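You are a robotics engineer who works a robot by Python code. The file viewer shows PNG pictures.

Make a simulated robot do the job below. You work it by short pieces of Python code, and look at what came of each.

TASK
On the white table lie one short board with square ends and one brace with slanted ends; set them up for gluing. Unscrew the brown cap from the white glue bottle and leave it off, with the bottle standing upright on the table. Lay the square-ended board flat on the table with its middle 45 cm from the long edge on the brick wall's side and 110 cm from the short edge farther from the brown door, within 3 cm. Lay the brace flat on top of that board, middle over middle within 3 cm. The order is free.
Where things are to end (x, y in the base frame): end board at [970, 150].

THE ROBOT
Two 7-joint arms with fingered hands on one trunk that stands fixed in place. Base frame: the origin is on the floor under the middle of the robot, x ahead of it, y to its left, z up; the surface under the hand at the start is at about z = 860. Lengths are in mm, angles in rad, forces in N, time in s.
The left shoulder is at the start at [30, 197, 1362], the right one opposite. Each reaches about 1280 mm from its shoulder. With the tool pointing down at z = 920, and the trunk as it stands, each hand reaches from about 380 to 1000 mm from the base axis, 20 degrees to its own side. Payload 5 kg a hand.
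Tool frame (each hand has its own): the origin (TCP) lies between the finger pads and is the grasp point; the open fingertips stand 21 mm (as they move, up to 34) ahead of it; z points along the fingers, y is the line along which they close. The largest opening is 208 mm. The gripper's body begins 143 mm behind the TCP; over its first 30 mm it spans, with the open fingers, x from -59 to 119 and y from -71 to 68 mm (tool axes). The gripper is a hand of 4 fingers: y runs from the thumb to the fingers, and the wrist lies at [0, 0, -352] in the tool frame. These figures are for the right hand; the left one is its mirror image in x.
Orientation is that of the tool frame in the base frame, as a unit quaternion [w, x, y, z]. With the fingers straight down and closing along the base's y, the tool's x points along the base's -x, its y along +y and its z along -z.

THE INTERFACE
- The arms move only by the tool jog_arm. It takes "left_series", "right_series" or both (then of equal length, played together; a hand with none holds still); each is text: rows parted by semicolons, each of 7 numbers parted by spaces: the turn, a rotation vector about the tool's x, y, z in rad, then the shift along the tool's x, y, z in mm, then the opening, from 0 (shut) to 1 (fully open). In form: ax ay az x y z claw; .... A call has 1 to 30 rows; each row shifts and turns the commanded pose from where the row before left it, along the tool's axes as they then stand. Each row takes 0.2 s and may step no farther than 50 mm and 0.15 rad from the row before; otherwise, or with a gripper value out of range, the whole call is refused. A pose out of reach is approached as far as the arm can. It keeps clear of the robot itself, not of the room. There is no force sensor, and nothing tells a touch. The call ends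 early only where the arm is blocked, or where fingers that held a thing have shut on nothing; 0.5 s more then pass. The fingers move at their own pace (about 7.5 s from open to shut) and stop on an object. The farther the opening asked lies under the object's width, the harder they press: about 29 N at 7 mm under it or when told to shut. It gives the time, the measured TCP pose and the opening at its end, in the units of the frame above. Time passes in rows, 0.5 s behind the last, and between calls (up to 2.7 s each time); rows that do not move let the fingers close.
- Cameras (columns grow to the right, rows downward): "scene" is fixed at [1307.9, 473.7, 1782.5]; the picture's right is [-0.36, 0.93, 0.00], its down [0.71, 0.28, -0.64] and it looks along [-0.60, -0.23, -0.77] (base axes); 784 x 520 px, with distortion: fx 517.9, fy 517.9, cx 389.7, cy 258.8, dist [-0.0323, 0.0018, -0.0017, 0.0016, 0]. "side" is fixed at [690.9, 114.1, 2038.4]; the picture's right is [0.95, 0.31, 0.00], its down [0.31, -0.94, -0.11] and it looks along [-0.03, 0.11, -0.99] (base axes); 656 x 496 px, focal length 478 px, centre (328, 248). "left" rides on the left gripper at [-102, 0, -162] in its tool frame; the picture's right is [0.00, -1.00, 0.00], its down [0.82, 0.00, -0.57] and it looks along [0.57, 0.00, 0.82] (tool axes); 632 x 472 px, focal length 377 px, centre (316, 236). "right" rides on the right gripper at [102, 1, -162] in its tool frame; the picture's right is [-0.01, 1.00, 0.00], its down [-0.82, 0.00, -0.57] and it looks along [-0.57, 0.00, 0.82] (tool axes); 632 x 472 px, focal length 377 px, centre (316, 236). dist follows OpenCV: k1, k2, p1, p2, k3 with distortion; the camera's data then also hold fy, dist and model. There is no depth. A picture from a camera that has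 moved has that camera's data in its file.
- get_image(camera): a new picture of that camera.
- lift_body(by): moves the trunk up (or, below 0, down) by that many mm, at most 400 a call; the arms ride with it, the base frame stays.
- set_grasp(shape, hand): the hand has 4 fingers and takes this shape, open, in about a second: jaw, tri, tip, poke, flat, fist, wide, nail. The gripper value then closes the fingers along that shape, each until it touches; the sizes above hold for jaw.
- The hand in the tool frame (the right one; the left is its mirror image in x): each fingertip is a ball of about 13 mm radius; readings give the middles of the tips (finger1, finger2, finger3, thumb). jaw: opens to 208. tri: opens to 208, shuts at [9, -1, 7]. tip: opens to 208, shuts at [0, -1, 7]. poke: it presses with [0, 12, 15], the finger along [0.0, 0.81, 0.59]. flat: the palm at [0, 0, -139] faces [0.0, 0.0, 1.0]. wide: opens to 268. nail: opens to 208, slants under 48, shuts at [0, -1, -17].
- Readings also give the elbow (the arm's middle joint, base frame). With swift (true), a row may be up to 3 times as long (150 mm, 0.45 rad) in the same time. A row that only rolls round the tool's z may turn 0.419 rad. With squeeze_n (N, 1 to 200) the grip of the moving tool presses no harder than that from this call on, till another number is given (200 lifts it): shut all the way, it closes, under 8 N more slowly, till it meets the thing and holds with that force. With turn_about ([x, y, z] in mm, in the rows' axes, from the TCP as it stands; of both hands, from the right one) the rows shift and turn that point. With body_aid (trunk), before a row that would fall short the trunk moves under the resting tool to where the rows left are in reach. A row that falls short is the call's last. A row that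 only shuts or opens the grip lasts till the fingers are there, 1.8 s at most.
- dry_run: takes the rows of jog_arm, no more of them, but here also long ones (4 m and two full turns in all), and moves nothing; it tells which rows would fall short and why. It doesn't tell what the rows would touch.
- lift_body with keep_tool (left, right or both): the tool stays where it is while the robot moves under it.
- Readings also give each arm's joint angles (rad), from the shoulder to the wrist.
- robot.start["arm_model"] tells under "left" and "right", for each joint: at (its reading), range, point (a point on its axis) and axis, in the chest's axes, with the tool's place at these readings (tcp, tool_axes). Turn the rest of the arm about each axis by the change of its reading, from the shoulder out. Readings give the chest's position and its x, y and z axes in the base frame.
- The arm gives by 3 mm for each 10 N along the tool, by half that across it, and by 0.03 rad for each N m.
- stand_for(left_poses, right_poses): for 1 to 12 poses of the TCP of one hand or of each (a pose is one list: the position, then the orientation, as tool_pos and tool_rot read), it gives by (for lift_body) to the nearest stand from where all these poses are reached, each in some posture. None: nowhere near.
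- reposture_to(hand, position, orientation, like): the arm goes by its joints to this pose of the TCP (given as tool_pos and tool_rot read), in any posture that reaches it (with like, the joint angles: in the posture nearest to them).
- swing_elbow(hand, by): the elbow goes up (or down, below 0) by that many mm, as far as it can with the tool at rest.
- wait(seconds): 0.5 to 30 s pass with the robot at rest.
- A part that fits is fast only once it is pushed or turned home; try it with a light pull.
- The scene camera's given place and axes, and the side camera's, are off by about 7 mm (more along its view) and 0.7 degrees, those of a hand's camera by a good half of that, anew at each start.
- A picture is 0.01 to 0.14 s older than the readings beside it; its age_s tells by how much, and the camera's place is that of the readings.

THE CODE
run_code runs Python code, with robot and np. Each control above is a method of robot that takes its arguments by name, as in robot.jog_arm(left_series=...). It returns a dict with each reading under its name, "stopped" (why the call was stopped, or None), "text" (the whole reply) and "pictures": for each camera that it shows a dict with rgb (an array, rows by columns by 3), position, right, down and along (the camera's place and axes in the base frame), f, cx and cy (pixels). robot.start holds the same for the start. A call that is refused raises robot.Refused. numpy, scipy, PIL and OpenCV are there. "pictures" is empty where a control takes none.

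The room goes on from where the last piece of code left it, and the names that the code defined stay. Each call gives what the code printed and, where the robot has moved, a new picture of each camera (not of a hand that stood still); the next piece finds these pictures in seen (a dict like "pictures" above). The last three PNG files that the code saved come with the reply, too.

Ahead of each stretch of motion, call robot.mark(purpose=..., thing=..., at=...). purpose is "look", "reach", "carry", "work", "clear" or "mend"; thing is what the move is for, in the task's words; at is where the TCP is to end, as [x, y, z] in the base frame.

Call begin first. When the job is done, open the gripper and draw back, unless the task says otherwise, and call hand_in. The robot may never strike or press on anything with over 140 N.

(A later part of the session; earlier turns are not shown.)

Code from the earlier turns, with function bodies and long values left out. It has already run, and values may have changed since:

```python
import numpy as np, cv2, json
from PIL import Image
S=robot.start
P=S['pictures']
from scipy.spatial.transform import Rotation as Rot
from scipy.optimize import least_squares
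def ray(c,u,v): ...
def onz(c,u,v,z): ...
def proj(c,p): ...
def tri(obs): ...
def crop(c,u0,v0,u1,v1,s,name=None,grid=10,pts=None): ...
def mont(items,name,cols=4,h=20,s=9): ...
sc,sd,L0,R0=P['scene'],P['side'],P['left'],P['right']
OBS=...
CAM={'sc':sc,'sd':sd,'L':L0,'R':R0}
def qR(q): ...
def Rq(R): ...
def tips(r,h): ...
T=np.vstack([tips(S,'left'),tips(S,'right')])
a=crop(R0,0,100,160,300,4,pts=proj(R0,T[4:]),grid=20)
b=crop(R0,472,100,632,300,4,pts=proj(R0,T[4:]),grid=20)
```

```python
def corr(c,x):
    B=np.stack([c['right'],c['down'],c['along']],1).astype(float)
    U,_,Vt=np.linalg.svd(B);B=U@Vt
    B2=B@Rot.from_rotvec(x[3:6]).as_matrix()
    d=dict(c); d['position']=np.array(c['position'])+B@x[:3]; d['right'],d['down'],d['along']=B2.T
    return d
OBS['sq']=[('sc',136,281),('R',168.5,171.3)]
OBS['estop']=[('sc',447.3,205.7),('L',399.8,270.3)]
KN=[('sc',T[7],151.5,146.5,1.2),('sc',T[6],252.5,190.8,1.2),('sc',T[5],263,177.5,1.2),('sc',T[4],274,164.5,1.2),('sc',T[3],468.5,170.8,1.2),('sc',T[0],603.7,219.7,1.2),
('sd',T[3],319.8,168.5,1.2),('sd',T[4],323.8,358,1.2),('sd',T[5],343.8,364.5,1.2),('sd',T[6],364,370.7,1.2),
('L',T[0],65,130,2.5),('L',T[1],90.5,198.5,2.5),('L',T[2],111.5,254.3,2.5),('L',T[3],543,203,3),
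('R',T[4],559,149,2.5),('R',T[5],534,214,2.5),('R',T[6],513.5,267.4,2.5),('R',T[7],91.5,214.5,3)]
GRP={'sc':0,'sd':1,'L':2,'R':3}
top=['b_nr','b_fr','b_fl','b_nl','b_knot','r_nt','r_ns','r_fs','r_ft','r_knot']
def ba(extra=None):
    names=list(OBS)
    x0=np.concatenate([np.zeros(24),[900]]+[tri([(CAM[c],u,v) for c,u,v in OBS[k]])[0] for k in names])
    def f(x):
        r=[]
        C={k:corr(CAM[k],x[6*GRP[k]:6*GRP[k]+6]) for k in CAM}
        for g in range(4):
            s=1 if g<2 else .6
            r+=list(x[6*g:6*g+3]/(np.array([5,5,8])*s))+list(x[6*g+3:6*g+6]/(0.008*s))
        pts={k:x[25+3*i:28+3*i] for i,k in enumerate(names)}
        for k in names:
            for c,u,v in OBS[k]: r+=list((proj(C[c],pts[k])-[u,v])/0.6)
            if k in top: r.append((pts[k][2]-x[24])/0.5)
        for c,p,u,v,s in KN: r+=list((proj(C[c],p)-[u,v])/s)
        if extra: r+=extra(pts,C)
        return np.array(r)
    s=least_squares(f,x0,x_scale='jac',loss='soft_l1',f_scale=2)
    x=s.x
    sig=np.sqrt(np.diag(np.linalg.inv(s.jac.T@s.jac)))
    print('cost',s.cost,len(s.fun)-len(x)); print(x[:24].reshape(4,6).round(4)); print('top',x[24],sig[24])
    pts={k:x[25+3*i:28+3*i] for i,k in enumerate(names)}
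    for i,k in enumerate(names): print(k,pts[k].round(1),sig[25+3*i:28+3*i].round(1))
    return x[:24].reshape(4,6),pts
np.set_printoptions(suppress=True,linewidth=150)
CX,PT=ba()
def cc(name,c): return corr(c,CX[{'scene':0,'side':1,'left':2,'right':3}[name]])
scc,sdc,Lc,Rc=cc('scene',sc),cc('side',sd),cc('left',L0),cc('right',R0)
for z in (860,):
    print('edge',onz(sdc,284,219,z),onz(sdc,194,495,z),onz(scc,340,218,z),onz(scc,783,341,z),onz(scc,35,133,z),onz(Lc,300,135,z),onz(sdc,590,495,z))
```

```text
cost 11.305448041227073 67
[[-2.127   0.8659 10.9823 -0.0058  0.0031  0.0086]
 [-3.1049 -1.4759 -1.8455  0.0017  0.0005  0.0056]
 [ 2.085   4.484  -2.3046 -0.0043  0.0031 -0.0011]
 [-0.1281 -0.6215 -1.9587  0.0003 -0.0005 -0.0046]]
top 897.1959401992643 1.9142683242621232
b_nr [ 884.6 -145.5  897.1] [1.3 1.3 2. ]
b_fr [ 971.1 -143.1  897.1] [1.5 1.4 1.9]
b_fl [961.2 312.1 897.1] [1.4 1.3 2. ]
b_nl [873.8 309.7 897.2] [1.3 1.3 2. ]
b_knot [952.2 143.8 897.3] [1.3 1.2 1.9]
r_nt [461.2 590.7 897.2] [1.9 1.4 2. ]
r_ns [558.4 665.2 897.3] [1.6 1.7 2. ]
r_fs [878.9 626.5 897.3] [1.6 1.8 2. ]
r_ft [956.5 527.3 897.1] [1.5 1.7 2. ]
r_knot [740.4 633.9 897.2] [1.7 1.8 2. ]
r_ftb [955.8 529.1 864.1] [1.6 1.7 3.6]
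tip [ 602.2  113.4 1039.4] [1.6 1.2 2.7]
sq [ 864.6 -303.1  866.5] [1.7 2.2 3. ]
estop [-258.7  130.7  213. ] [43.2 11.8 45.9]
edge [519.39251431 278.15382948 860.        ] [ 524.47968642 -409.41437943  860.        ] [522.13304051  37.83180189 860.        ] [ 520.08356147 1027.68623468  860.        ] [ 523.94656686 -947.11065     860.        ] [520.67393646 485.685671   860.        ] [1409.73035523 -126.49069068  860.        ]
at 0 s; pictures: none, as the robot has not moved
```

```python
def circ(cx,cy,z,r,n=40):
    t=np.linspace(0,2*np.pi,n,endpoint=False);return np.stack([cx+r*np.cos(t),cy+r*np.sin(t),np.full(n,z)],1)
bx,by=602.2,113.2
M=np.vstack([circ(bx,by,z,r) for z,r in [(861,27.5),(972,27.5),(993,16.5),(1008,16.5)]])
a=crop(sc,325,185,385,265,10,pts=proj(scc,M));b=crop(sd,265,252,325,332,10,pts=proj(sdc,M));c=crop(L0,572,40,632,120,10,pts=proj(Lc,M))
Image.fromarray(np.concatenate([a,b,c],1)).save('a.png')
AM=S['arm_model']
def fk(h,q,r=None,allp=False):
    r=r or S; m=AM[h]; R=np.eye(3); t=np.zeros(3); pts=[]
    for i in range(7):
        p=np.array(m['point'][i]); a=np.array(m['axis'][i]); a=a/np.linalg.norm(a)
        pts.append(R@p+t)
        Ri=Rot.from_rotvec(a*(q[i]-m['at'][i])).as_matrix()
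        t=R@(p-Ri@p)+t; R=R@Ri
    C=np.array(r['chest axes']).T; c0=np.array(r['chest position'])
    p=C@(R@np.array(m['tcp'])+t)+c0; Rt=C@R@np.array(m['tool_axes']).T
    return (p,Rt,[C@x+c0 for x in pts]) if allp else (p,Rt)
def ik(h,p,R,q0,r=None,w=3.):
    lo,hi=np.array(AM[h]['range']).T
    def f(q):
        pp,RR=fk(h,q,r); return np.concatenate([pp-p,300*Rot.from_matrix(RR@R.T).as_rotvec(),w*(q-q0)])
    s=least_squares(f,np.clip(q0,lo+1e-3,hi-1e-3),bounds=(lo,hi)); return s.x,np.linalg.norm(s.fun[:6])
RD=np.diag([-1.,1,-1])
def Rz(a): return Rot.from_rotvec([0,0,a]).as_matrix()
def Ry(a): return Rot.from_rotvec([0,a,0]).as_matrix()
def Rx(a): return Rot.from_rotvec([a,0,0]).as_matrix()
def side_R(hd,pitch):
    hd,pitch=np.radians([hd,pitch])
    z=np.array([np.cos(hd)*np.cos(pitch),np.sin(hd)*np.cos(pitch),-np.sin(pitch)]); y=np.array([np.sin(hd),-np.cos(hd),0]); return np.stack([np.cross(y,z),y,z],1)
def rows_from(p0,R0_,poses):
    out=[];p,R=np.array(p0,float),R0_
    for p1,R1,g in poses:
        rv=Rot.from_matrix(R.T@R1).as_rotvec(); d=R.T@(np.array(p1)-p)
        out.append(' '.join(['%.5f'%v for v in rv]+['%.3f'%v for v in d]+['%.4f'%g])); p,R=np.array(p1,float),R1
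    return out
def pose(r,h): return np.array(r[h+'_tool_pos'],float),qR(r[h+'_tool_rot'])
for h in ('left','right'): print(fk(h,np.array(S[h+'_joint angles']))[0],fk(h,np.array(S[h+'_joint angles']))[1].round(3))
pR,RR=pose(S,'right')
for hd in (50,65,80,90):
    Rg=side_R(hd,12); pg=np.array([bx,by,921.])
    q=np.array(S['right_joint angles'])
    rv=Rot.from_matrix(Rg@RR.T).as_rotvec()
    for s in np.linspace(0,1,11)[1:]:
        q,e=ik('right',pR+(pg-120*Rg[:,2]-pR)*s,Rot.from_rotvec(rv*s).as_matrix()@RR,q)
    q2,e=ik('right',pg,Rg,q)
    print(hd,np.linalg.norm(rv),q.round(2),q2.round(2),e,[x.round() for x in fk('right',q2,allp=True)[2][3:6]])
    d=robot.dry_run(right_series=';'.join(rows_from(pR,RR,[(pg-120*Rg[:,2],Rg,.5),(pg,Rg,.5)])))
    print(d['text'])
```

```text
[ 591.34461983  466.06363072 1178.1226496 ] [[-1.     0.001  0.001]
 [ 0.001  1.    -0.001]
 [-0.001 -0.001 -1.   ]]
[ 741.48785965  -98.76607745 1184.4857459 ] [[-1.     0.001  0.004]
 [ 0.001  1.     0.001]
 [-0.004  0.001 -1.   ]]
50 2.4722980124386966 [ 1.65  1.81  0.83  2.34  0.29 -0.18 -1.22] [ 1.46  2.03  0.9   2.16  0.26 -0.29 -1.22] 0.011379348440034822 [array([ 111., -503., 1000.]), array([ 212., -398.,  974.]), array([ 381., -151.,  994.])]
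every row is in reach
right fingertips at the last pose, as now bent (base frame): [[700.0, 50.0, 957.0], [695.0, 44.0, 921.0], [690.0, 38.0, 885.0], [513.0, 193.0, 922.0]]
65 2.2800754604406053 [ 1.3   1.46  0.76  2.13  0.66  0.23 -1.3 ] [ 1.17  1.69  0.84  2.02  0.65  0.05 -1.33] 0.017460982359959045 [array([ 244., -562., 1135.]), array([ 330., -460., 1072.]), array([ 457., -199.,  994.])]
every row is in reach
right fingertips at the last pose, as now bent (base frame): [[713.0, 78.0, 957.0], [710.0, 71.0, 921.0], [706.0, 64.0, 885.0], [495.0, 167.0, 922.0]]
80 2.095457737513549 [ 0.93  1.26  0.54  1.87  0.65  0.67 -1.13] [ 0.83  1.43  0.61  1.83  0.71  0.49 -1.17] 0.012724576406187172 [array([ 371., -524., 1275.]), array([ 448., -445., 1177.]), array([ 542., -226.,  994.])]
every row is in reach
right fingertips at the last pose, as now bent (base frame): [[718.0, 108.0, 957.0], [716.0, 100.0, 921.0], [715.0, 93.0, 885.0], [484.0, 138.0, 922.0]]
90 1.9780010359542461 [ 0.76  1.25  0.44  1.66  0.56  0.91 -0.99] [ 0.67  1.38  0.5   1.67  0.62  0.73 -1.03] 0.010516704366081129 [array([ 416., -478., 1313.]), array([ 499., -416., 1208.]), array([ 602., -231.,  994.])]
every row is in reach
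right fingertips at the last pose, as now bent (base frame): [[717.0, 128.0, 957.0], [717.0, 120.0, 921.0], [717.0, 113.0, 885.0], [482.0, 118.0, 922.0]]
at 0 s; pictures: scene, side, a.png
```

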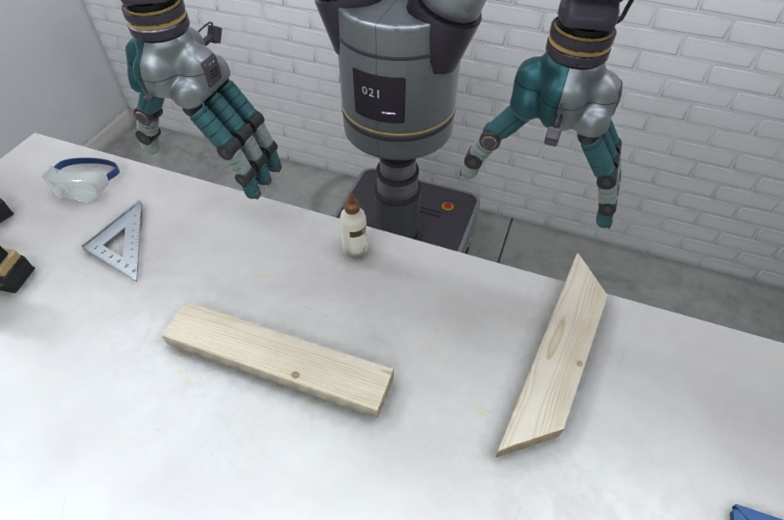

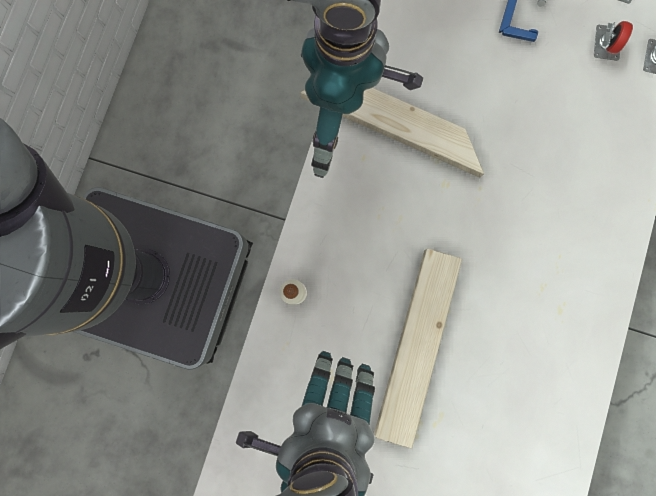

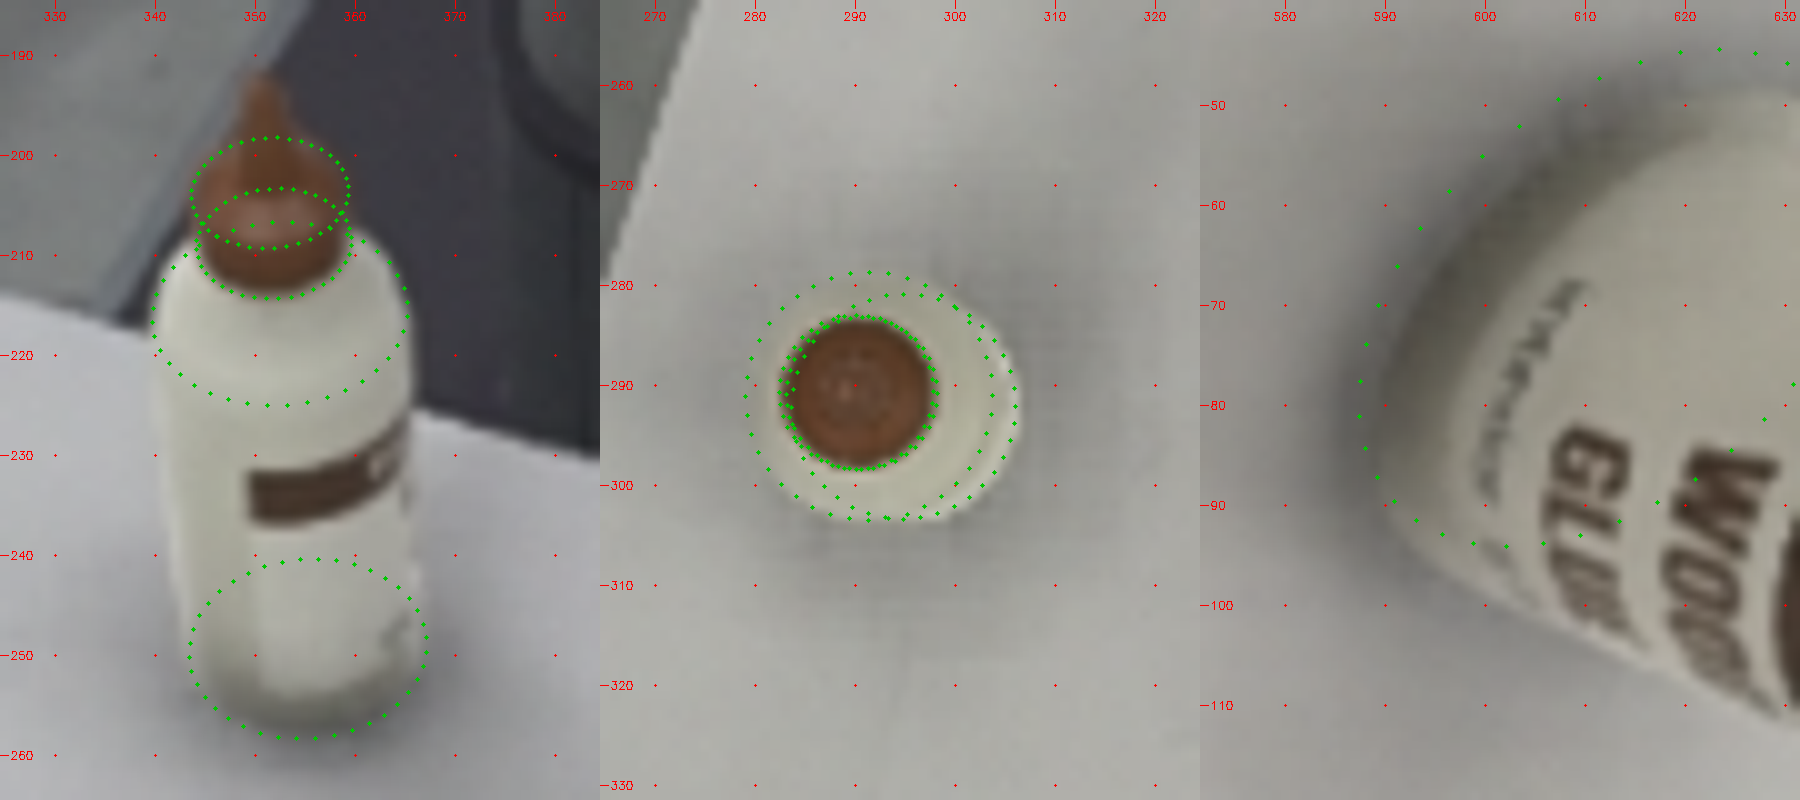

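```python
def sm(s): s=np.clip(s,0,1); return s*s*(3-2*s)
def trap(s,a=0.2):
    s=float(np.clip(s,0,1)); v=1/(1-a)
    return v*s*s/(2*a) if s<a else (1-v*(1-s)**2/(2*a) if s>1-a else v*(s-a/2))
def slerp(Ra,Rb,s): return Rot.from_rotvec(Rot.from_matrix(Rb@Ra.T).as_rotvec()*s).as_matrix()@Ra
def bez(ps,s):
    ps=[np.array(p,float) for p in ps]
    while len(ps)>1: ps=[a+(b-a)*s for a,b in zip(ps[:-1],ps[1:])]
    return ps[0]
def spheres(h,p,R,w):
    m=1 if h=='right' else -1; L=[]
    y=w/2+13
    for x,sg in ((37,1),(0,1),(-37,1),(0,-1)):
        L+=[(x,sg*y,18,14),(x,sg*(y+10),-15,18),(x,sg*(y/2+50),-55,20),(x,sg*(y/4+45),-100,20)]
    L+=[(0,0,-180,80),(m*102,0,-162,25),(0,0,-260,55),(0,0,-350,60)]
    L=np.array(L,float); return p+L[:,:3]@R.T,L[:,3]
def gap(A,B): return (np.linalg.norm(A[0][:,None]-B[0][None],axis=2)-A[1][:,None]-B[1][None]).min()
BOT=(np.array([[bx,by,z] for z in (880,900,920,940,965,1000,1030)]),np.array([28,28,28,28,28,18,10.]))
pL,RL=pose(S,'left')
for psi in (-4.5,-4.7,-4.9,-5.1,-5.3,-5.6):
    n=8
    ps=[(pL+(np.array([bx,by,1100])-pL)*(i/n),RL@Rz(-psi*i/n),.3) for i in range(1,n+1)]+[(np.array([bx,by,1016]),RL@Rz(-psi),.3)]
    print(psi,robot.dry_run(left_series=';'.join(rows_from(pL,RL,ps)))['text'].split('\n')[0])
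Rg=side_R(85,12); pg=np.array([bx,by,921.])-10*Rg[:,2]; pg[2]=923
ppre=pg-85*Rg[:,2]
n=28
psi=-4.7
PR=[];PL=[]
for i in range(1,n+1):
    s=i/n; sr=min(1,i/24)
    PR.append((bez([pR,[640,-110,1080],ppre-70*Rg[:,2],ppre],trap(sr)),slerp(RR,Rg,trap(min(1,i/20))),90/208))
    PL.append((bez([pL,[600,300,1175],[bx,by,1175],[bx,by,1100]],trap(s)),RL@Rz(-psi*trap(s)),58/208))
    wl=max(58,208-i*5.5);wr=max(90,208-i*5.5)
    A=spheres('right',*PR[-1][:2],wr);B=spheres('left',*PL[-1][:2],wl)
    print(i,PR[-1][0].round(),PL[-1][0].round(),round(gap(A,B)),round(gap(A,BOT)),round(gap(B,BOT)),round((A[0][:,2]-A[1]).min()-860))
print(robot.dry_run(left_series=';'.join(rows_from(pL,RL,PL)),right_series=';'.join(rows_from(pR,RR,PR)))['text'])
```

```text
-4.5 every row is in reach
-4.7 every row is in reach
-4.9 every row is in reach
-5.1 every row is in reach
-5.3 every row is in reach
-5.6 every row is in reach
1 [ 745.  -98. 1178.] [ 598.  465. 1175.] 298 170 246 285
2 [ 740.  -98. 1173.] [ 598.  459. 1175.] 300 170 243 277
3 [ 731.  -99. 1165.] [ 598.  449. 1175.] 301 167 239 265
4 [ 720.  -99. 1153.] [ 598.  435. 1175.] 302 163 233 248
5 [ 706.  -99. 1138.] [ 599.  417. 1175.] 304 157 228 228
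6 [ 692.  -97. 1122.] [ 599.  395. 1175.] 309 150 224 209
7 [ 679.  -95. 1105.] [ 599.  372. 1174.] 298 143 223 190
8 [ 667.  -91. 1089.] [ 599.  350. 1174.] 283 136 222 173
9 [ 656.  -87. 1073.] [ 600.  328. 1173.] 274 130 222 157
10 [ 646.  -81. 1058.] [ 600.  307. 1172.] 250 124 199 143
11 [ 637.  -75. 1043.] [ 600.  286. 1171.] 217 120 167 131
12 [ 628.  -69. 1028.] [ 600.  266. 1170.] 189 115 139 119
13 [ 621.  -61. 1014.] [ 601.  246. 1168.] 169 112 117 110
14 [ 614.  -53. 1001.] [ 601.  228. 1166.] 158 108 102 101
15 [608. -45. 989.] [ 601.  210. 1163.] 154 104 92 88
16 [604. -36. 978.] [ 601.  193. 1160.] 155 99 88 73
17 [600. -26. 968.] [ 601.  178. 1156.] 148 92 85 59
18 [597. -17. 960.] [ 602.  164. 1152.] 140 85 81 48
19 [595.  -7. 952.] [ 602.  152. 1147.] 135 75 79 39
20 [594.   3. 947.] [ 602.  141. 1141.] 131 65 77 33
21 [594.  11. 944.] [ 602.  132. 1135.] 129 56 75 30
22 [594.  16. 942.] [ 602.  124. 1128.] 128 51 71 28
23 [594.  20. 941.] [ 602.  119. 1120.] 127 48 65 27
24 [594.  21. 941.] [ 602.  115. 1113.] 124 47 59 27
25 [594.  21. 941.] [ 602.  114. 1108.] 114 47 53 27
26 [594.  21. 941.] [ 602.  113. 1104.] 108 47 48 27
27 [594.  21. 941.] [ 602.  113. 1101.] 105 47 44 27
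28 [594.  21. 941.] [ 602.  113. 1100.] 103 47 43 27
every row is in reach
left fingertips at the last pose, as now bent (base frame): [[482.0, 149.0, 1092.0], [483.0, 112.0, 1092.0], [483.0, 75.0, 1092.0], [720.0, 115.0, 1094.0]]
right fingertips at the last pose, as now bent (base frame): [[709.0, 26.0, 977.0], [709.0, 18.0, 941.0], [708.0, 10.0, 905.0], [474.0, 36.0, 942.0]]
at 0 s; pictures: scene, side
```

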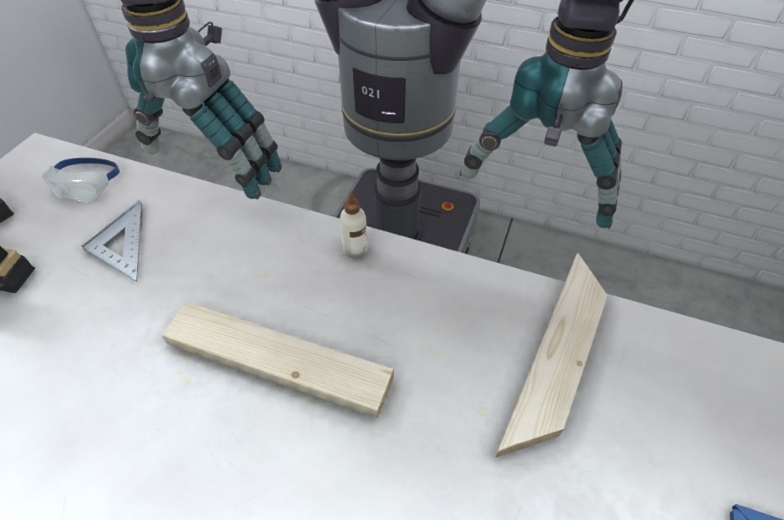

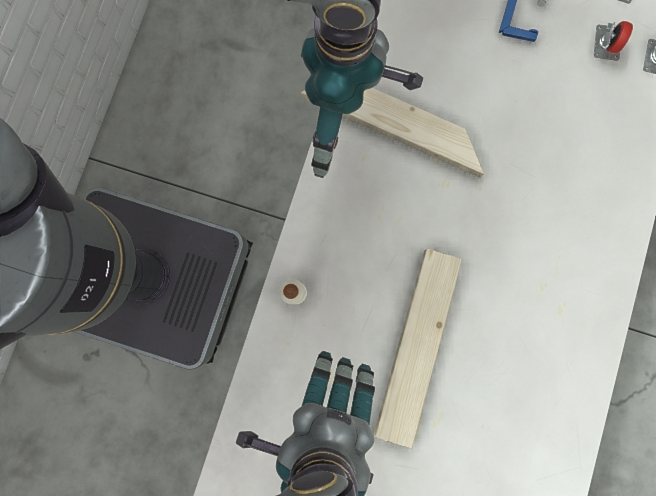

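```python
CMD={'left':pose(S,'left'),'right':pose(S,'right')}
LAST=S
def show(r):
    print('t',r.get('time'),'stopped',r['stopped'])
    for h in ('left','right'):
        if h+'_tool_pos' not in r: continue
        p,R=pose(r,h)
        print(h,p,'err',(p-CMD[h][0]).round(1),Rot.from_matrix(R@CMD[h][1].T).as_rotvec().round(4),'w',r[h+'_gripper_width'],'\n  q',r[h+'_joint angles'],'elb',r[h+'_elbow'],'\n  tips',r[h+'_fingertips'])
    print('chest',r.get('chest position'))
def go(left=None,right=None,**kw):
    global LAST
    a={}
    if left: a['left_series']=';'.join(rows_from(*CMD['left'],left))
    if right: a['right_series']=';'.join(rows_from(*CMD['right'],right))
    r=robot.jog_arm(**a,**kw)
    if left: CMD['left']=(np.array(left[-1][0],float),left[-1][1])
    if right: CMD['right']=(np.array(right[-1][0],float),right[-1][1])
    LAST=r; show(r)
    if r['stopped']: print(r['text'])
    return r
robot.mark(purpose='reach',thing='white glue bottle and its brown cap',at=[float(v) for v in pg.round()])
r1=go(left=PL,right=PR)
print(r1['text'])
```

```text
Traceback (most recent call last):
  File "code9", line 23, in <module>
    r1=go(left=PL,right=PR)
  File "code9", line 16, in go
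    r=robot.jog_arm(**a,**kw)
Refused: row 5 steps farther than a row can; nothing moved
at 0 s; pictures: scene, side
```

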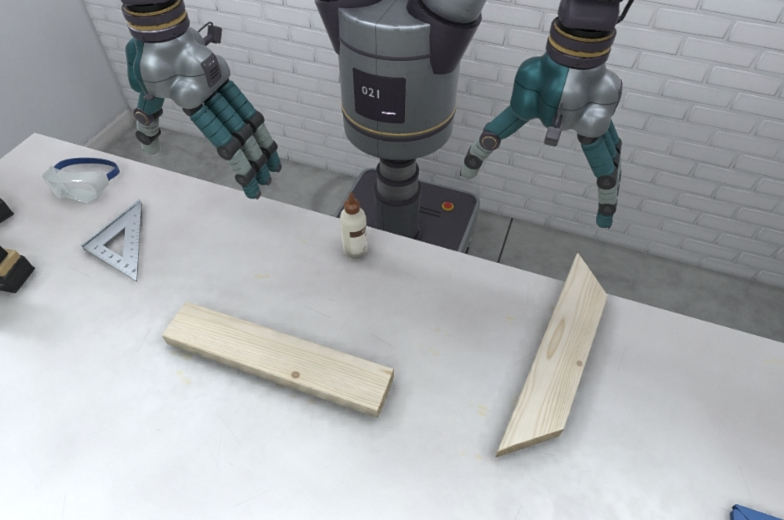

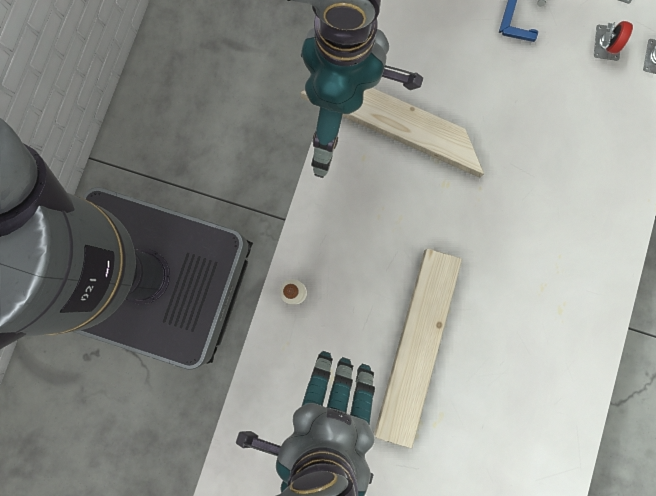

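```python
n=30
st=np.array([.07,.12]+[.148]*26+[.13,.09]); ang=np.cumsum(st); print(ang[-1])
PR=[];PL=[];mins=[]
for i in range(1,n+1):
    s=i/n; sr=min(1,i/26)
    PR.append((bez([pR,[640,-110,1080],ppre-70*Rg[:,2],ppre],trap(sr)),slerp(RR,Rg,trap(min(1,i/22))),90/208))
    PL.append((bez([pL,[600,300,1175],[bx,by,1175],[bx,by,1110]],trap(s)),slerp(RL,RD,s)@Rz(ang[i-1]),58/208))
    A=spheres('right',*PR[-1][:2],max(90,208-i*5.5));B=spheres('left',*PL[-1][:2],max(58,208-i*5.5))
    mins.append([gap(A,B),gap(A,BOT),gap(B,BOT)])
print(np.min(mins,0))
r1=go(left=PL,right=PR)
print(r1['text'])
```

```text
4.258000000000001
[108.92508159  47.45976991  50.88658091]
t 7.1 stopped None
left [ 599.7  113.6 1111.2] err [-2.5  0.4  1.2] [ 0.0051 -0.0032  0.0009] w 59.2 
  q [0.239, 0.581, 0.555, 1.976, -0.827, 0.942, -1.838] elb [318.5, 372.0, 1700.9] 
  tips [[-36.8, 42.2, 8.1], [-0.5, 42.3, 8.1], [37.2, 42.3, 8.3], [-0.3, -44.6, 6.5]]
right [593.4  18.1 941.6] err [-0.7 -2.5  0.9] [-0.004   0.004  -0.0006] w 89.8 
  q [0.813, 1.257, 0.478, 1.791, 0.651, 0.754, -1.087] elb [365.4, -540.9, 1357.0] 
  tips [[37.0, 57.9, 8.6], [-0.3, 57.7, 8.7], [-37.6, 58.7, 9.0], [0.1, -61.0, 6.1]]
chest [4.7, -0.2, 1360.8]
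time: 7.1
left_tool_pos: [599.7, 113.6, 1111.2]
left_tool_rot: [-0.003, 0.848, -0.529, 0.0]
left_gripper_width: 59.2
left_shape: jaw
left_fingertips: [[-36.8, 42.2, 8.1], [-0.5, 42.3, 8.1], [37.2, 42.3, 8.3], [-0.3, -44.6, 6.5]]
left_joint angles: [0.239, 0.581, 0.555, 1.976, -0.827, 0.942, -1.838]
left_elbow: [318.5, 372.0, 1700.9]
right_tool_pos: [593.4, 18.1, 941.6]
right_tool_rot: [-0.425, 0.575, 0.525, 0.462]
right_gripper_width: 89.8
right_shape: jaw
right_fingertips: [[37.0, 57.9, 8.6], [-0.3, 57.7, 8.7], [-37.6, 58.7, 9.0], [0.1, -61.0, 6.1]]
right_joint angles: [0.813, 1.257, 0.478, 1.791, 0.651, 0.754, -1.087]
right_elbow: [365.4, -540.9, 1357.0]
left joints allow a turn about the tool's z of: [1.396, -6.283]
right joints allow a turn about the tool's z of: [4.363, -3.142]
trunk travel left (down, up): [-214.0, 276.0]
chest position: [4.7, -0.2, 1360.8]
chest axes: [[1.0, 0.0, -0.0037], [0.0, 1.0, 0.0006], [0.0037, -0.0006, 1.0]]
at 7 s; pictures: scene, right, left, side
```

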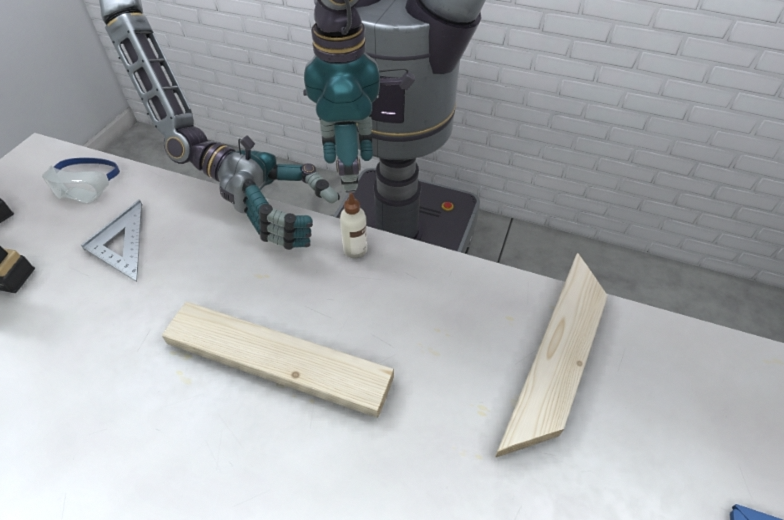

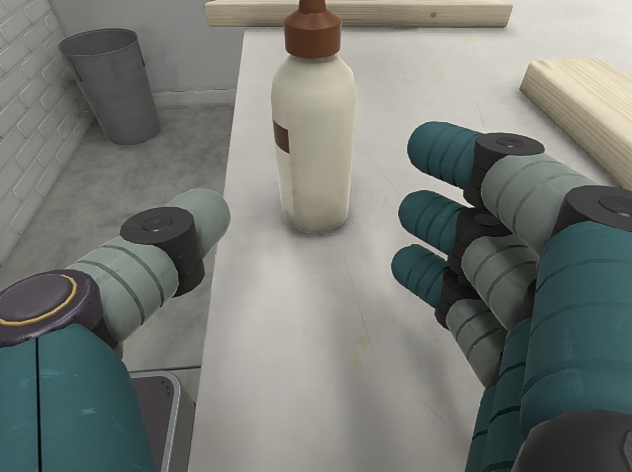

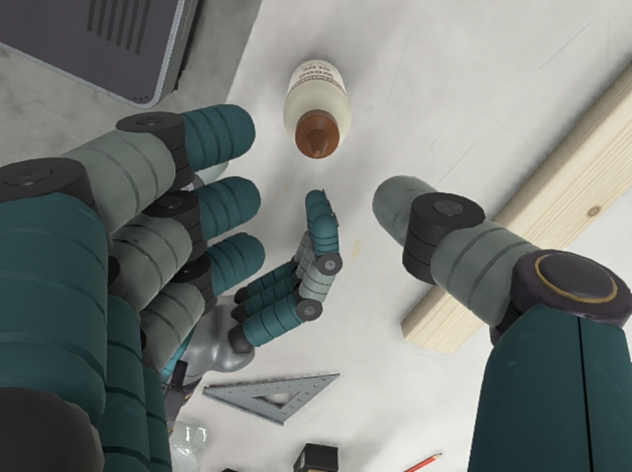

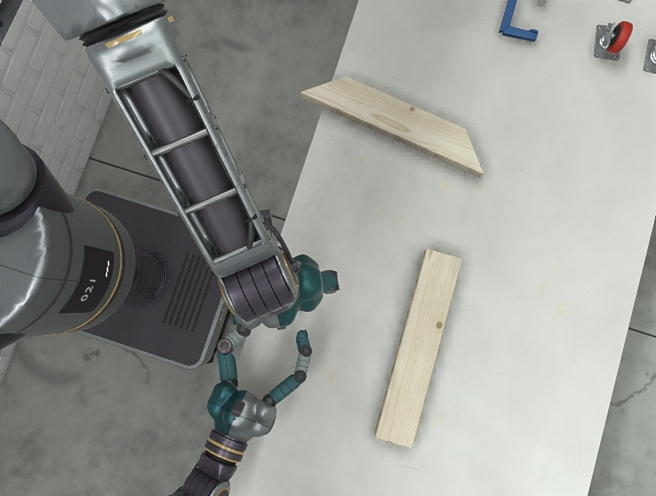

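```python
P1=dict(seen)
L1,R1=cc('left',P1['left']),cc('right',P1['right'])
M=np.vstack([circ(bx,by,z,r) for z,r in [(861,26),(972,27.5),(994,16.3),(1008,16.3)]]+[[bx,by,1039.4]])
a=crop(P1['right'],260,0,370,130,8,'a.png',pts=proj(R1,M))
a=crop(P1['right'],260,130,370,250,8,'b.png',pts=proj(R1,M))
b=crop(P1['left'],265,50,375,170,8,'c.png',pts=proj(L1,M))
for h in ('left','right'):
    p,R=pose(r1,h); print(R.T@(P1[h]['position']-p), R.T@P1[h]['along'],R.T@P1[h]['right'])
    p,R=pose(S,h); print(R.T@(P[h]['position']-p), R.T@P[h]['along'],R.T@P[h]['right'])
```

```text
[-101.34061869    2.2509553  -162.29239725] [ 0.57184304 -0.00115313  0.82040373] [-0.00424108 -0.99992918  0.00160647]
[-100.58215031    0.95730386 -160.40699676] [0.57025843 0.00212564 0.82144251] [-0.0015034  -0.99999821  0.00369499]
[ 102.68866632    0.53415311 -162.41626301] [-0.56964555 -0.00386345  0.82189395] [-0.00570727  1.00002478  0.00081898]
[ 103.4    1.  -162.4] [-0.5706 -0.0045  0.8212] [-0.0043  1.      0.0025]
at 7 s; pictures: a.png, b.png, c.png
```

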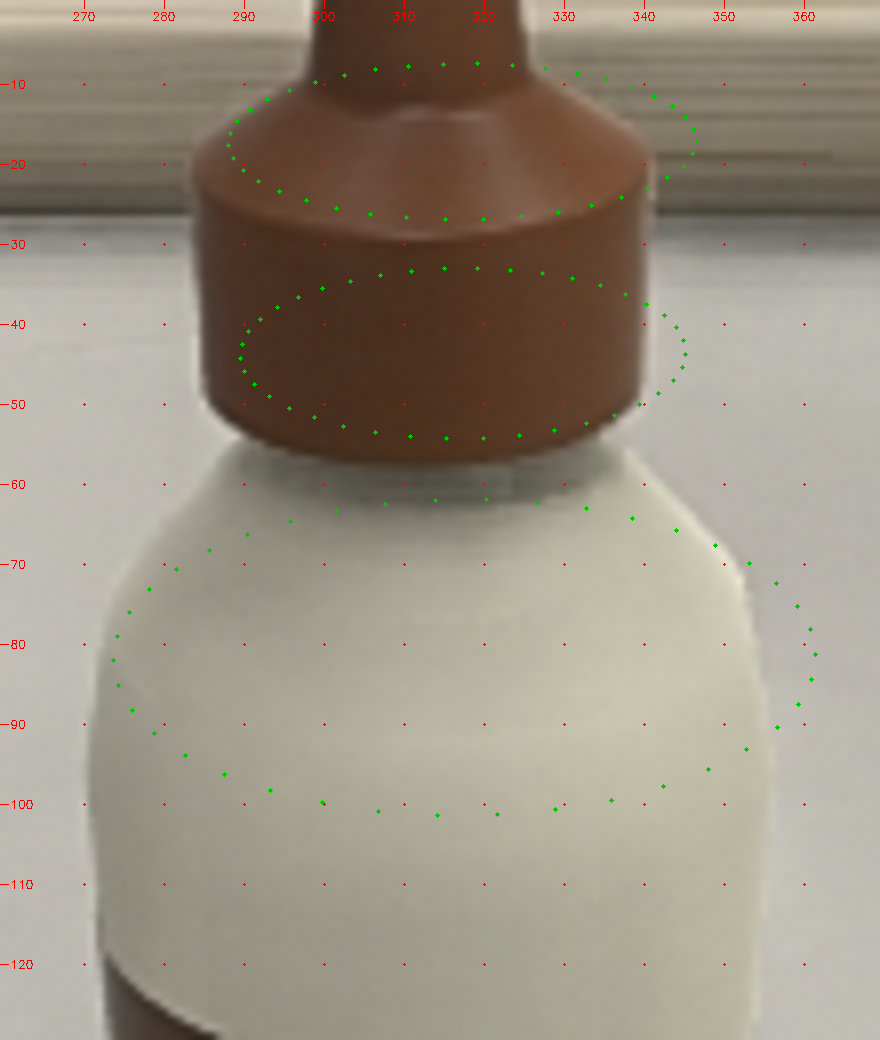

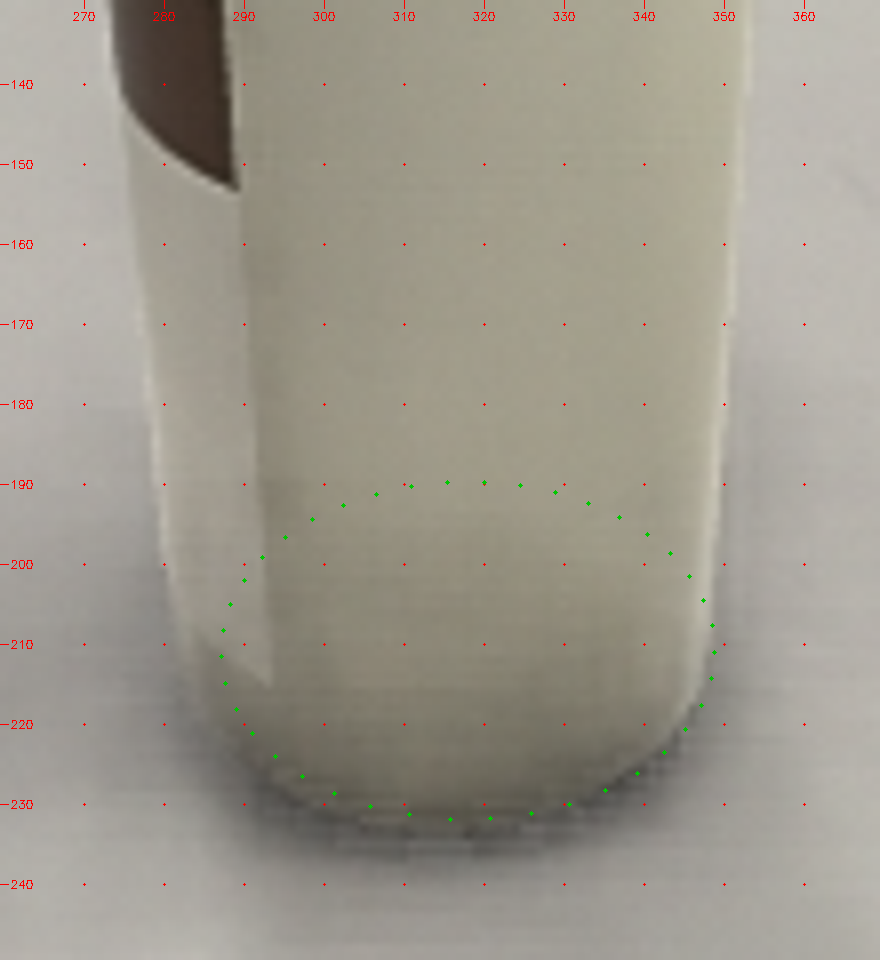

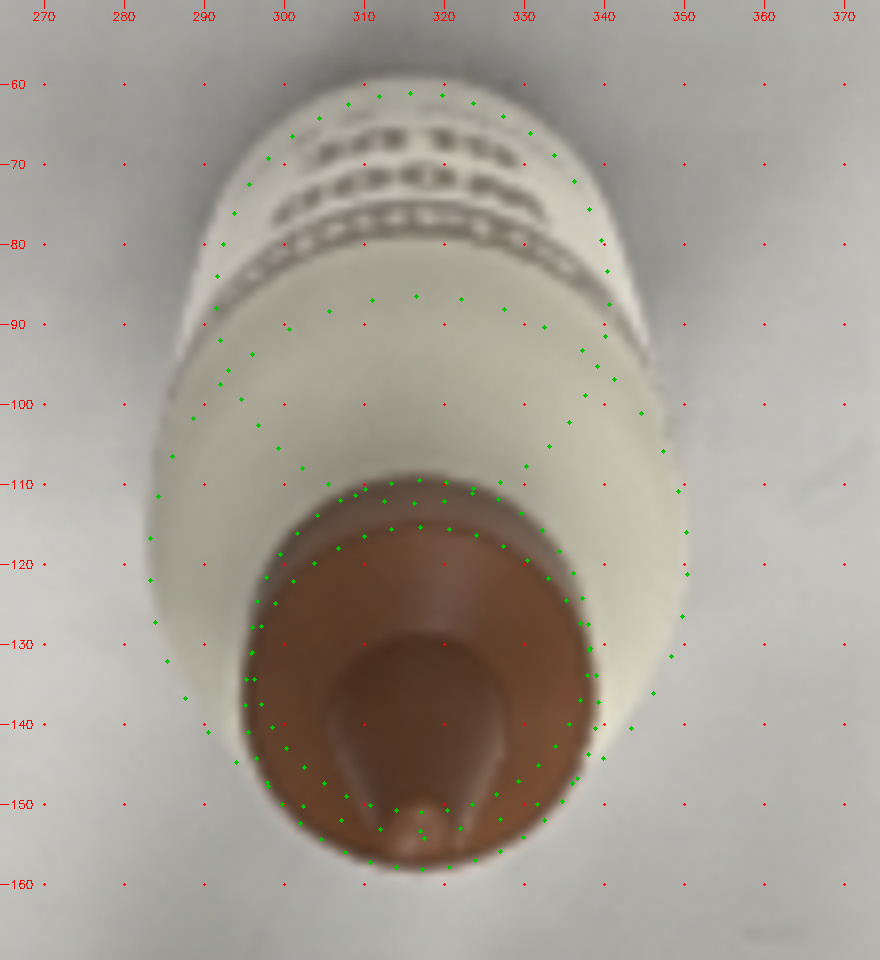

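```python
def line(h,p1,R1=None,n=6,g=None,ease=sm):
    p0,R0_=CMD[h]; R1=R0_ if R1 is None else R1
    return [(p0+(np.array(p1,float)-p0)*ease(i/n),slerp(R0_,R1,ease(i/n)),g) for i in range(1,n+1)]
pg=np.array([600.7,114.5,919.7])-6*Rg[:,2]
A0=5.05
robot.mark(purpose='reach',thing='white glue bottle',at=[float(v) for v in pg.round()])
r2=go(left=line('left',[602.5,113.2,1048],RD@Rz(A0),8,58/208,trap),right=line('right',pg,None,8,78/208,trap))
r2=go(right=[(pg,Rg,0.)],squeeze_n=25)
print(r2['text'])
```

```text
t 10.0 stopped None
left [ 600.7  115.  1048.9] err [-1.8  1.8  0.9] [ 0.0079 -0.0042  0.0022] w 59.2 
  q [0.34, 0.71, 0.639, 1.998, -1.021, 0.93, -2.494] elb [358.9, 397.4, 1651.4] 
  tips [[-36.8, 42.2, 8.1], [-0.5, 42.3, 8.1], [37.2, 42.3, 8.3], [-0.3, -44.6, 6.5]]
right [599.  107.1 923.7] err [-1.2 -1.6  2.8] [-0.0008  0.0052  0.0023] w 77.4 
  q [0.745, 1.374, 0.532, 1.78, 0.693, 0.616, -1.122] elb [396.1, -504.5, 1311.2] 
  tips [[36.7, 50.9, 8.0], [0.1, 50.8, 8.1], [-36.5, 50.7, 8.4], [0.3, -53.6, 6.3]]
chest [5.2, 0.3, 1360.9]
t 11.8 stopped None
left [ 600.6  115.  1049.1] err [-1.9  1.8  1.1] [ 0.0079 -0.0042  0.0022] w 59.2 
  q [0.339, 0.71, 0.639, 1.998, -1.021, 0.93, -2.494] elb [357.0, 395.4, 1650.1] 
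  tips [[-36.8, 42.2, 8.1], [-0.5, 42.3, 8.1], [37.2, 42.3, 8.3], [-0.3, -44.6, 6.5]]
right [598.7 107.1 923.7] err [-1.5 -1.6  2.8] [-0.0039  0.0044  0.0033] w 49.4 
  q [0.747, 1.374, 0.532, 1.782, 0.693, 0.614, -1.122] elb [396.1, -504.5, 1311.2] 
  tips [[37.2, 37.5, 8.0], [-0.2, 37.8, 7.7], [-36.9, 38.0, 9.0], [0.4, -39.6, 4.4]]
chest [5.1, 0.2, 1360.9]
time: 11.8
left_tool_pos: [600.6, 115.0, 1049.1]
left_tool_rot: [0.004, -0.579, 0.815, 0.002]
left_gripper_width: 59.2
left_shape: jaw
left_fingertips: [[-36.8, 42.2, 8.1], [-0.5, 42.3, 8.1], [37.2, 42.3, 8.3], [-0.3, -44.6, 6.5]]
left_joint angles: [0.339, 0.71, 0.639, 1.998, -1.021, 0.93, -2.494]
left_elbow: [357.0, 395.4, 1650.1]
right_tool_pos: [598.7, 107.1, 923.7]
right_tool_rot: [-0.426, 0.574, 0.526, 0.461]
right_gripper_width: 49.4
right_shape: jaw
right_fingertips: [[37.2, 37.5, 8.0], [-0.2, 37.8, 7.7], [-36.9, 38.0, 9.0], [0.4, -39.6, 4.4]]
right_joint angles: [0.747, 1.374, 0.532, 1.782, 0.693, 0.614, -1.122]
right_elbow: [396.1, -504.5, 1311.2]
right joints allow a turn about the tool's z of: [4.363, -3.142]
trunk travel left (down, up): [-214.0, 276.0]
chest position: [5.1, 0.2, 1360.9]
chest axes: [[1.0, 0.0, -0.004], [0.0, 1.0, 0.0003], [0.004, -0.0003, 1.0]]
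at 12 s; pictures: scene, right, left, side
```

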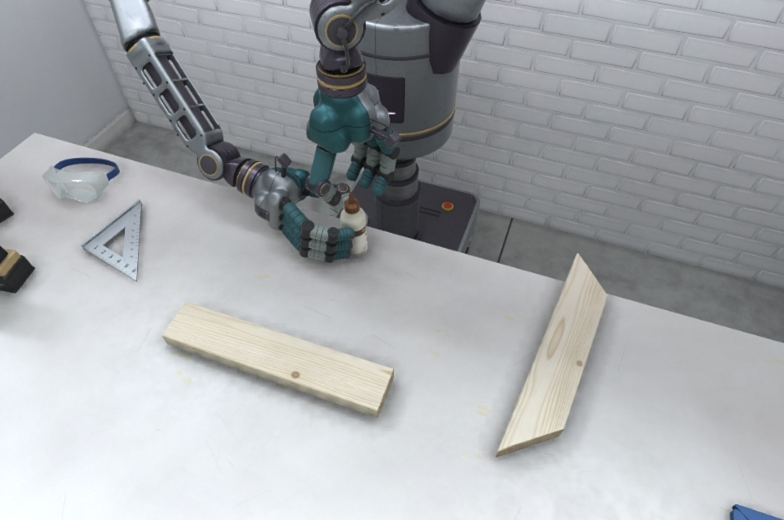

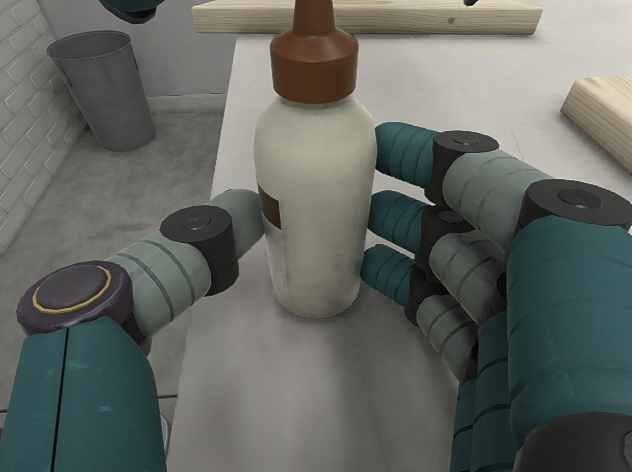

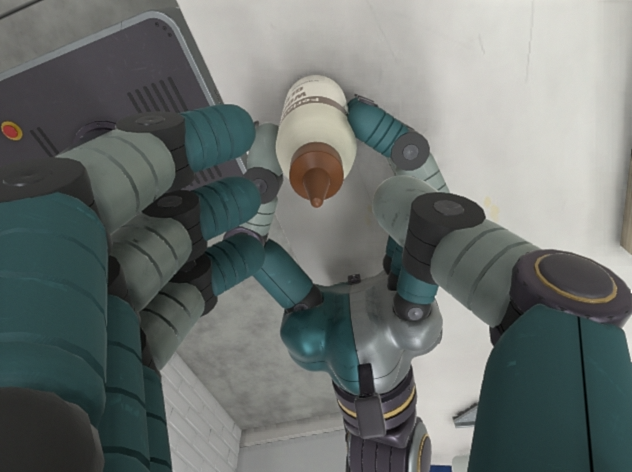

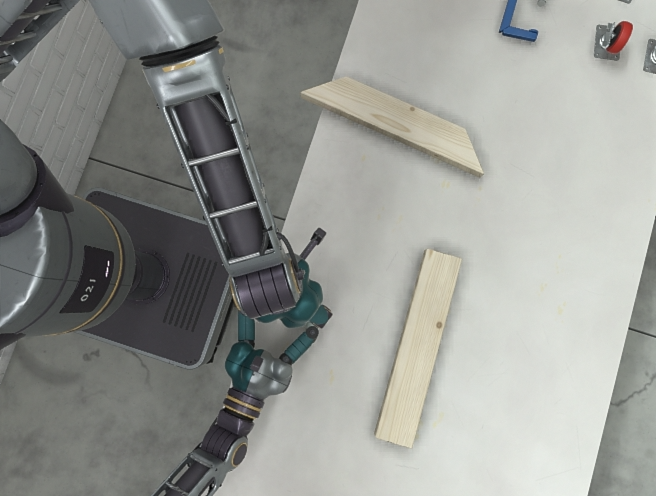

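```python
P2=dict(seen)
L2,R2=cc('left',P2['left']),cc('right',P2['right'])
M=np.vstack([circ(601,113.3,z,r) for z,r in [(965,27),(992.5,16.3),(1007,16.3)]]+[[601,113.3,1039.4]])
a=crop(P2['right'],245,0,385,140,7,'a.png',pts=proj(R2,M))
b=crop(P2['left'],265,110,375,220,8,'c.png',pts=proj(L2,M))
p,R=pose(r2,'left');print(R.T@(P2['left']['position']-p))
```

```text
[ -99.99798536    1.94897737 -160.02504307]
at 12 s; pictures: a.png, c.png
```

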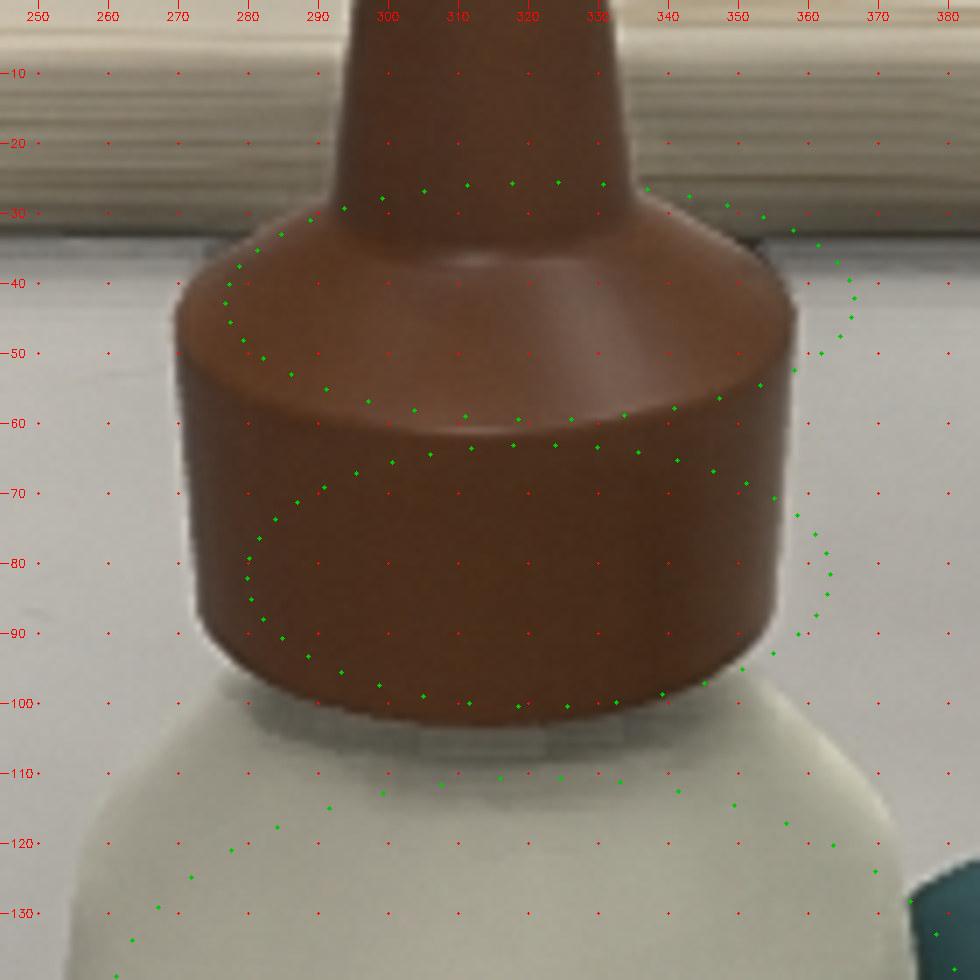

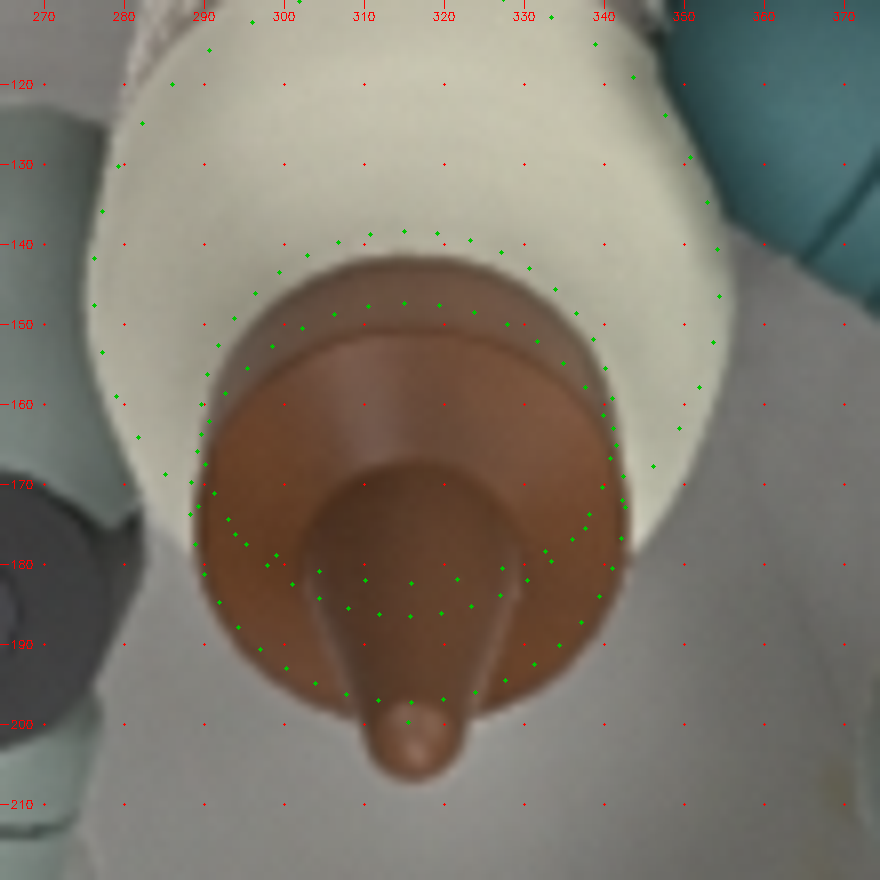

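```python
print(Rot.from_matrix(RD@RL.T).as_rotvec())
CMD['left']=(CMD['left'][0]+np.array([-2.1,1.1,1.1]),RD@RL.T@CMD['left'][1])
pc=np.array([600.3,112.5,1006.3]); A1=5.35
robot.mark(purpose='reach',thing='brown cap',at=[600.,112.,1006.])
r3=go(left=line('left',pc,RD@Rz(A1),5,48/208,sm))
r3=go(left=[(pc,RD@Rz(A1),0.)],squeeze_n=30)
print(r3['text'])
P3={k:robot.get_image(camera=k)['pictures'][k] for k in ('left','right')}
```

```text
[ 0.00399999 -0.002      -0.002     ]
t 13.3 stopped None
left [ 600.6  112.5 1007.1] err [0.3 0.  0.8] [-0.0036  0.0027  0.0048] w 47.8 
  q [0.367, 0.789, 0.639, 1.997, -1.108, 0.906, -2.738] elb [377.3, 404.1, 1619.5] 
  tips [[-36.7, 36.6, 8.4], [0.1, 36.7, 8.4], [37.0, 37.2, 8.5], [0.2, -38.7, 5.7]]
right [598.9 107.1 923.7] err [-1.3 -1.6  2.8] [-0.0051  0.003  -0.0016] w 49.3 
  q [0.745, 1.374, 0.532, 1.78, 0.693, 0.614, -1.122] elb [394.3, -503.1, 1310.8] 
  tips [[37.2, 37.5, 8.0], [-0.2, 37.8, 7.7], [-37.4, 37.2, 9.7], [0.4, -39.6, 4.4]]
chest [5.1, 0.3, 1360.9]
t 16.5 stopped None
left [ 601.2  111.5 1006.7] err [ 0.9 -1.   0.4] [0.0018 0.0054 0.0031] w 15.5 
  q [0.365, 0.792, 0.639, 1.991, -1.105, 0.913, -2.744] elb [381.2, 405.9, 1617.4] 
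  tips [[-36.8, -0.7, 3.0], [0.4, 31.7, 9.1], [37.1, -0.9, 2.5], [0.5, -25.2, 3.6]]
right [599.4 107.2 925.2] err [-0.8 -1.5  4.3] [-0.0084 -0.0055  0.0024] w 49.3 
  q [0.745, 1.372, 0.536, 1.785, 0.689, 0.607, -1.129] elb [394.3, -503.1, 1310.8] 
  tips [[37.2, 37.5, 8.0], [-0.2, 37.8, 7.7], [-36.3, 37.4, 9.2], [0.4, -39.6, 4.4]]
chest [6.1, -0.3, 1360.0]
time: 16.5
left_tool_pos: [601.2, 111.5, 1006.7]
left_tool_rot: [-0.002, -0.451, 0.892, 0.002]
left_gripper_width: 15.5
left_shape: jaw
left_fingertips: [[-36.8, -0.7, 3.0], [0.4, 31.7, 9.1], [37.1, -0.9, 2.5], [0.5, -25.2, 3.6]]
left_joint angles: [0.365, 0.792, 0.639, 1.991, -1.105, 0.913, -2.744]
left_elbow: [381.2, 405.9, 1617.4]
right_tool_pos: [599.4, 107.2, 925.2]
right_tool_rot: [-0.422, 0.573, 0.529, 0.463]
right_gripper_width: 49.3
right_shape: jaw
right_fingertips: [[37.2, 37.5, 8.0], [-0.2, 37.8, 7.7], [-36.3, 37.4, 9.2], [0.4, -39.6, 4.4]]
right_joint angles: [0.745, 1.372, 0.536, 1.785, 0.689, 0.607, -1.129]
right_elbow: [394.3, -503.1, 1310.8]
left joints allow a turn about the tool's z of: [0.349, -6.283]
trunk travel left (down, up): [-214.0, 276.0]
chest position: [6.1, -0.3, 1360.0]
chest axes: [[1.0, 0.0, -0.0041], [0.0, 1.0, 0.0003], [0.0041, -0.0003, 1.0]]
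at 16 s; pictures: scene, left, side
```

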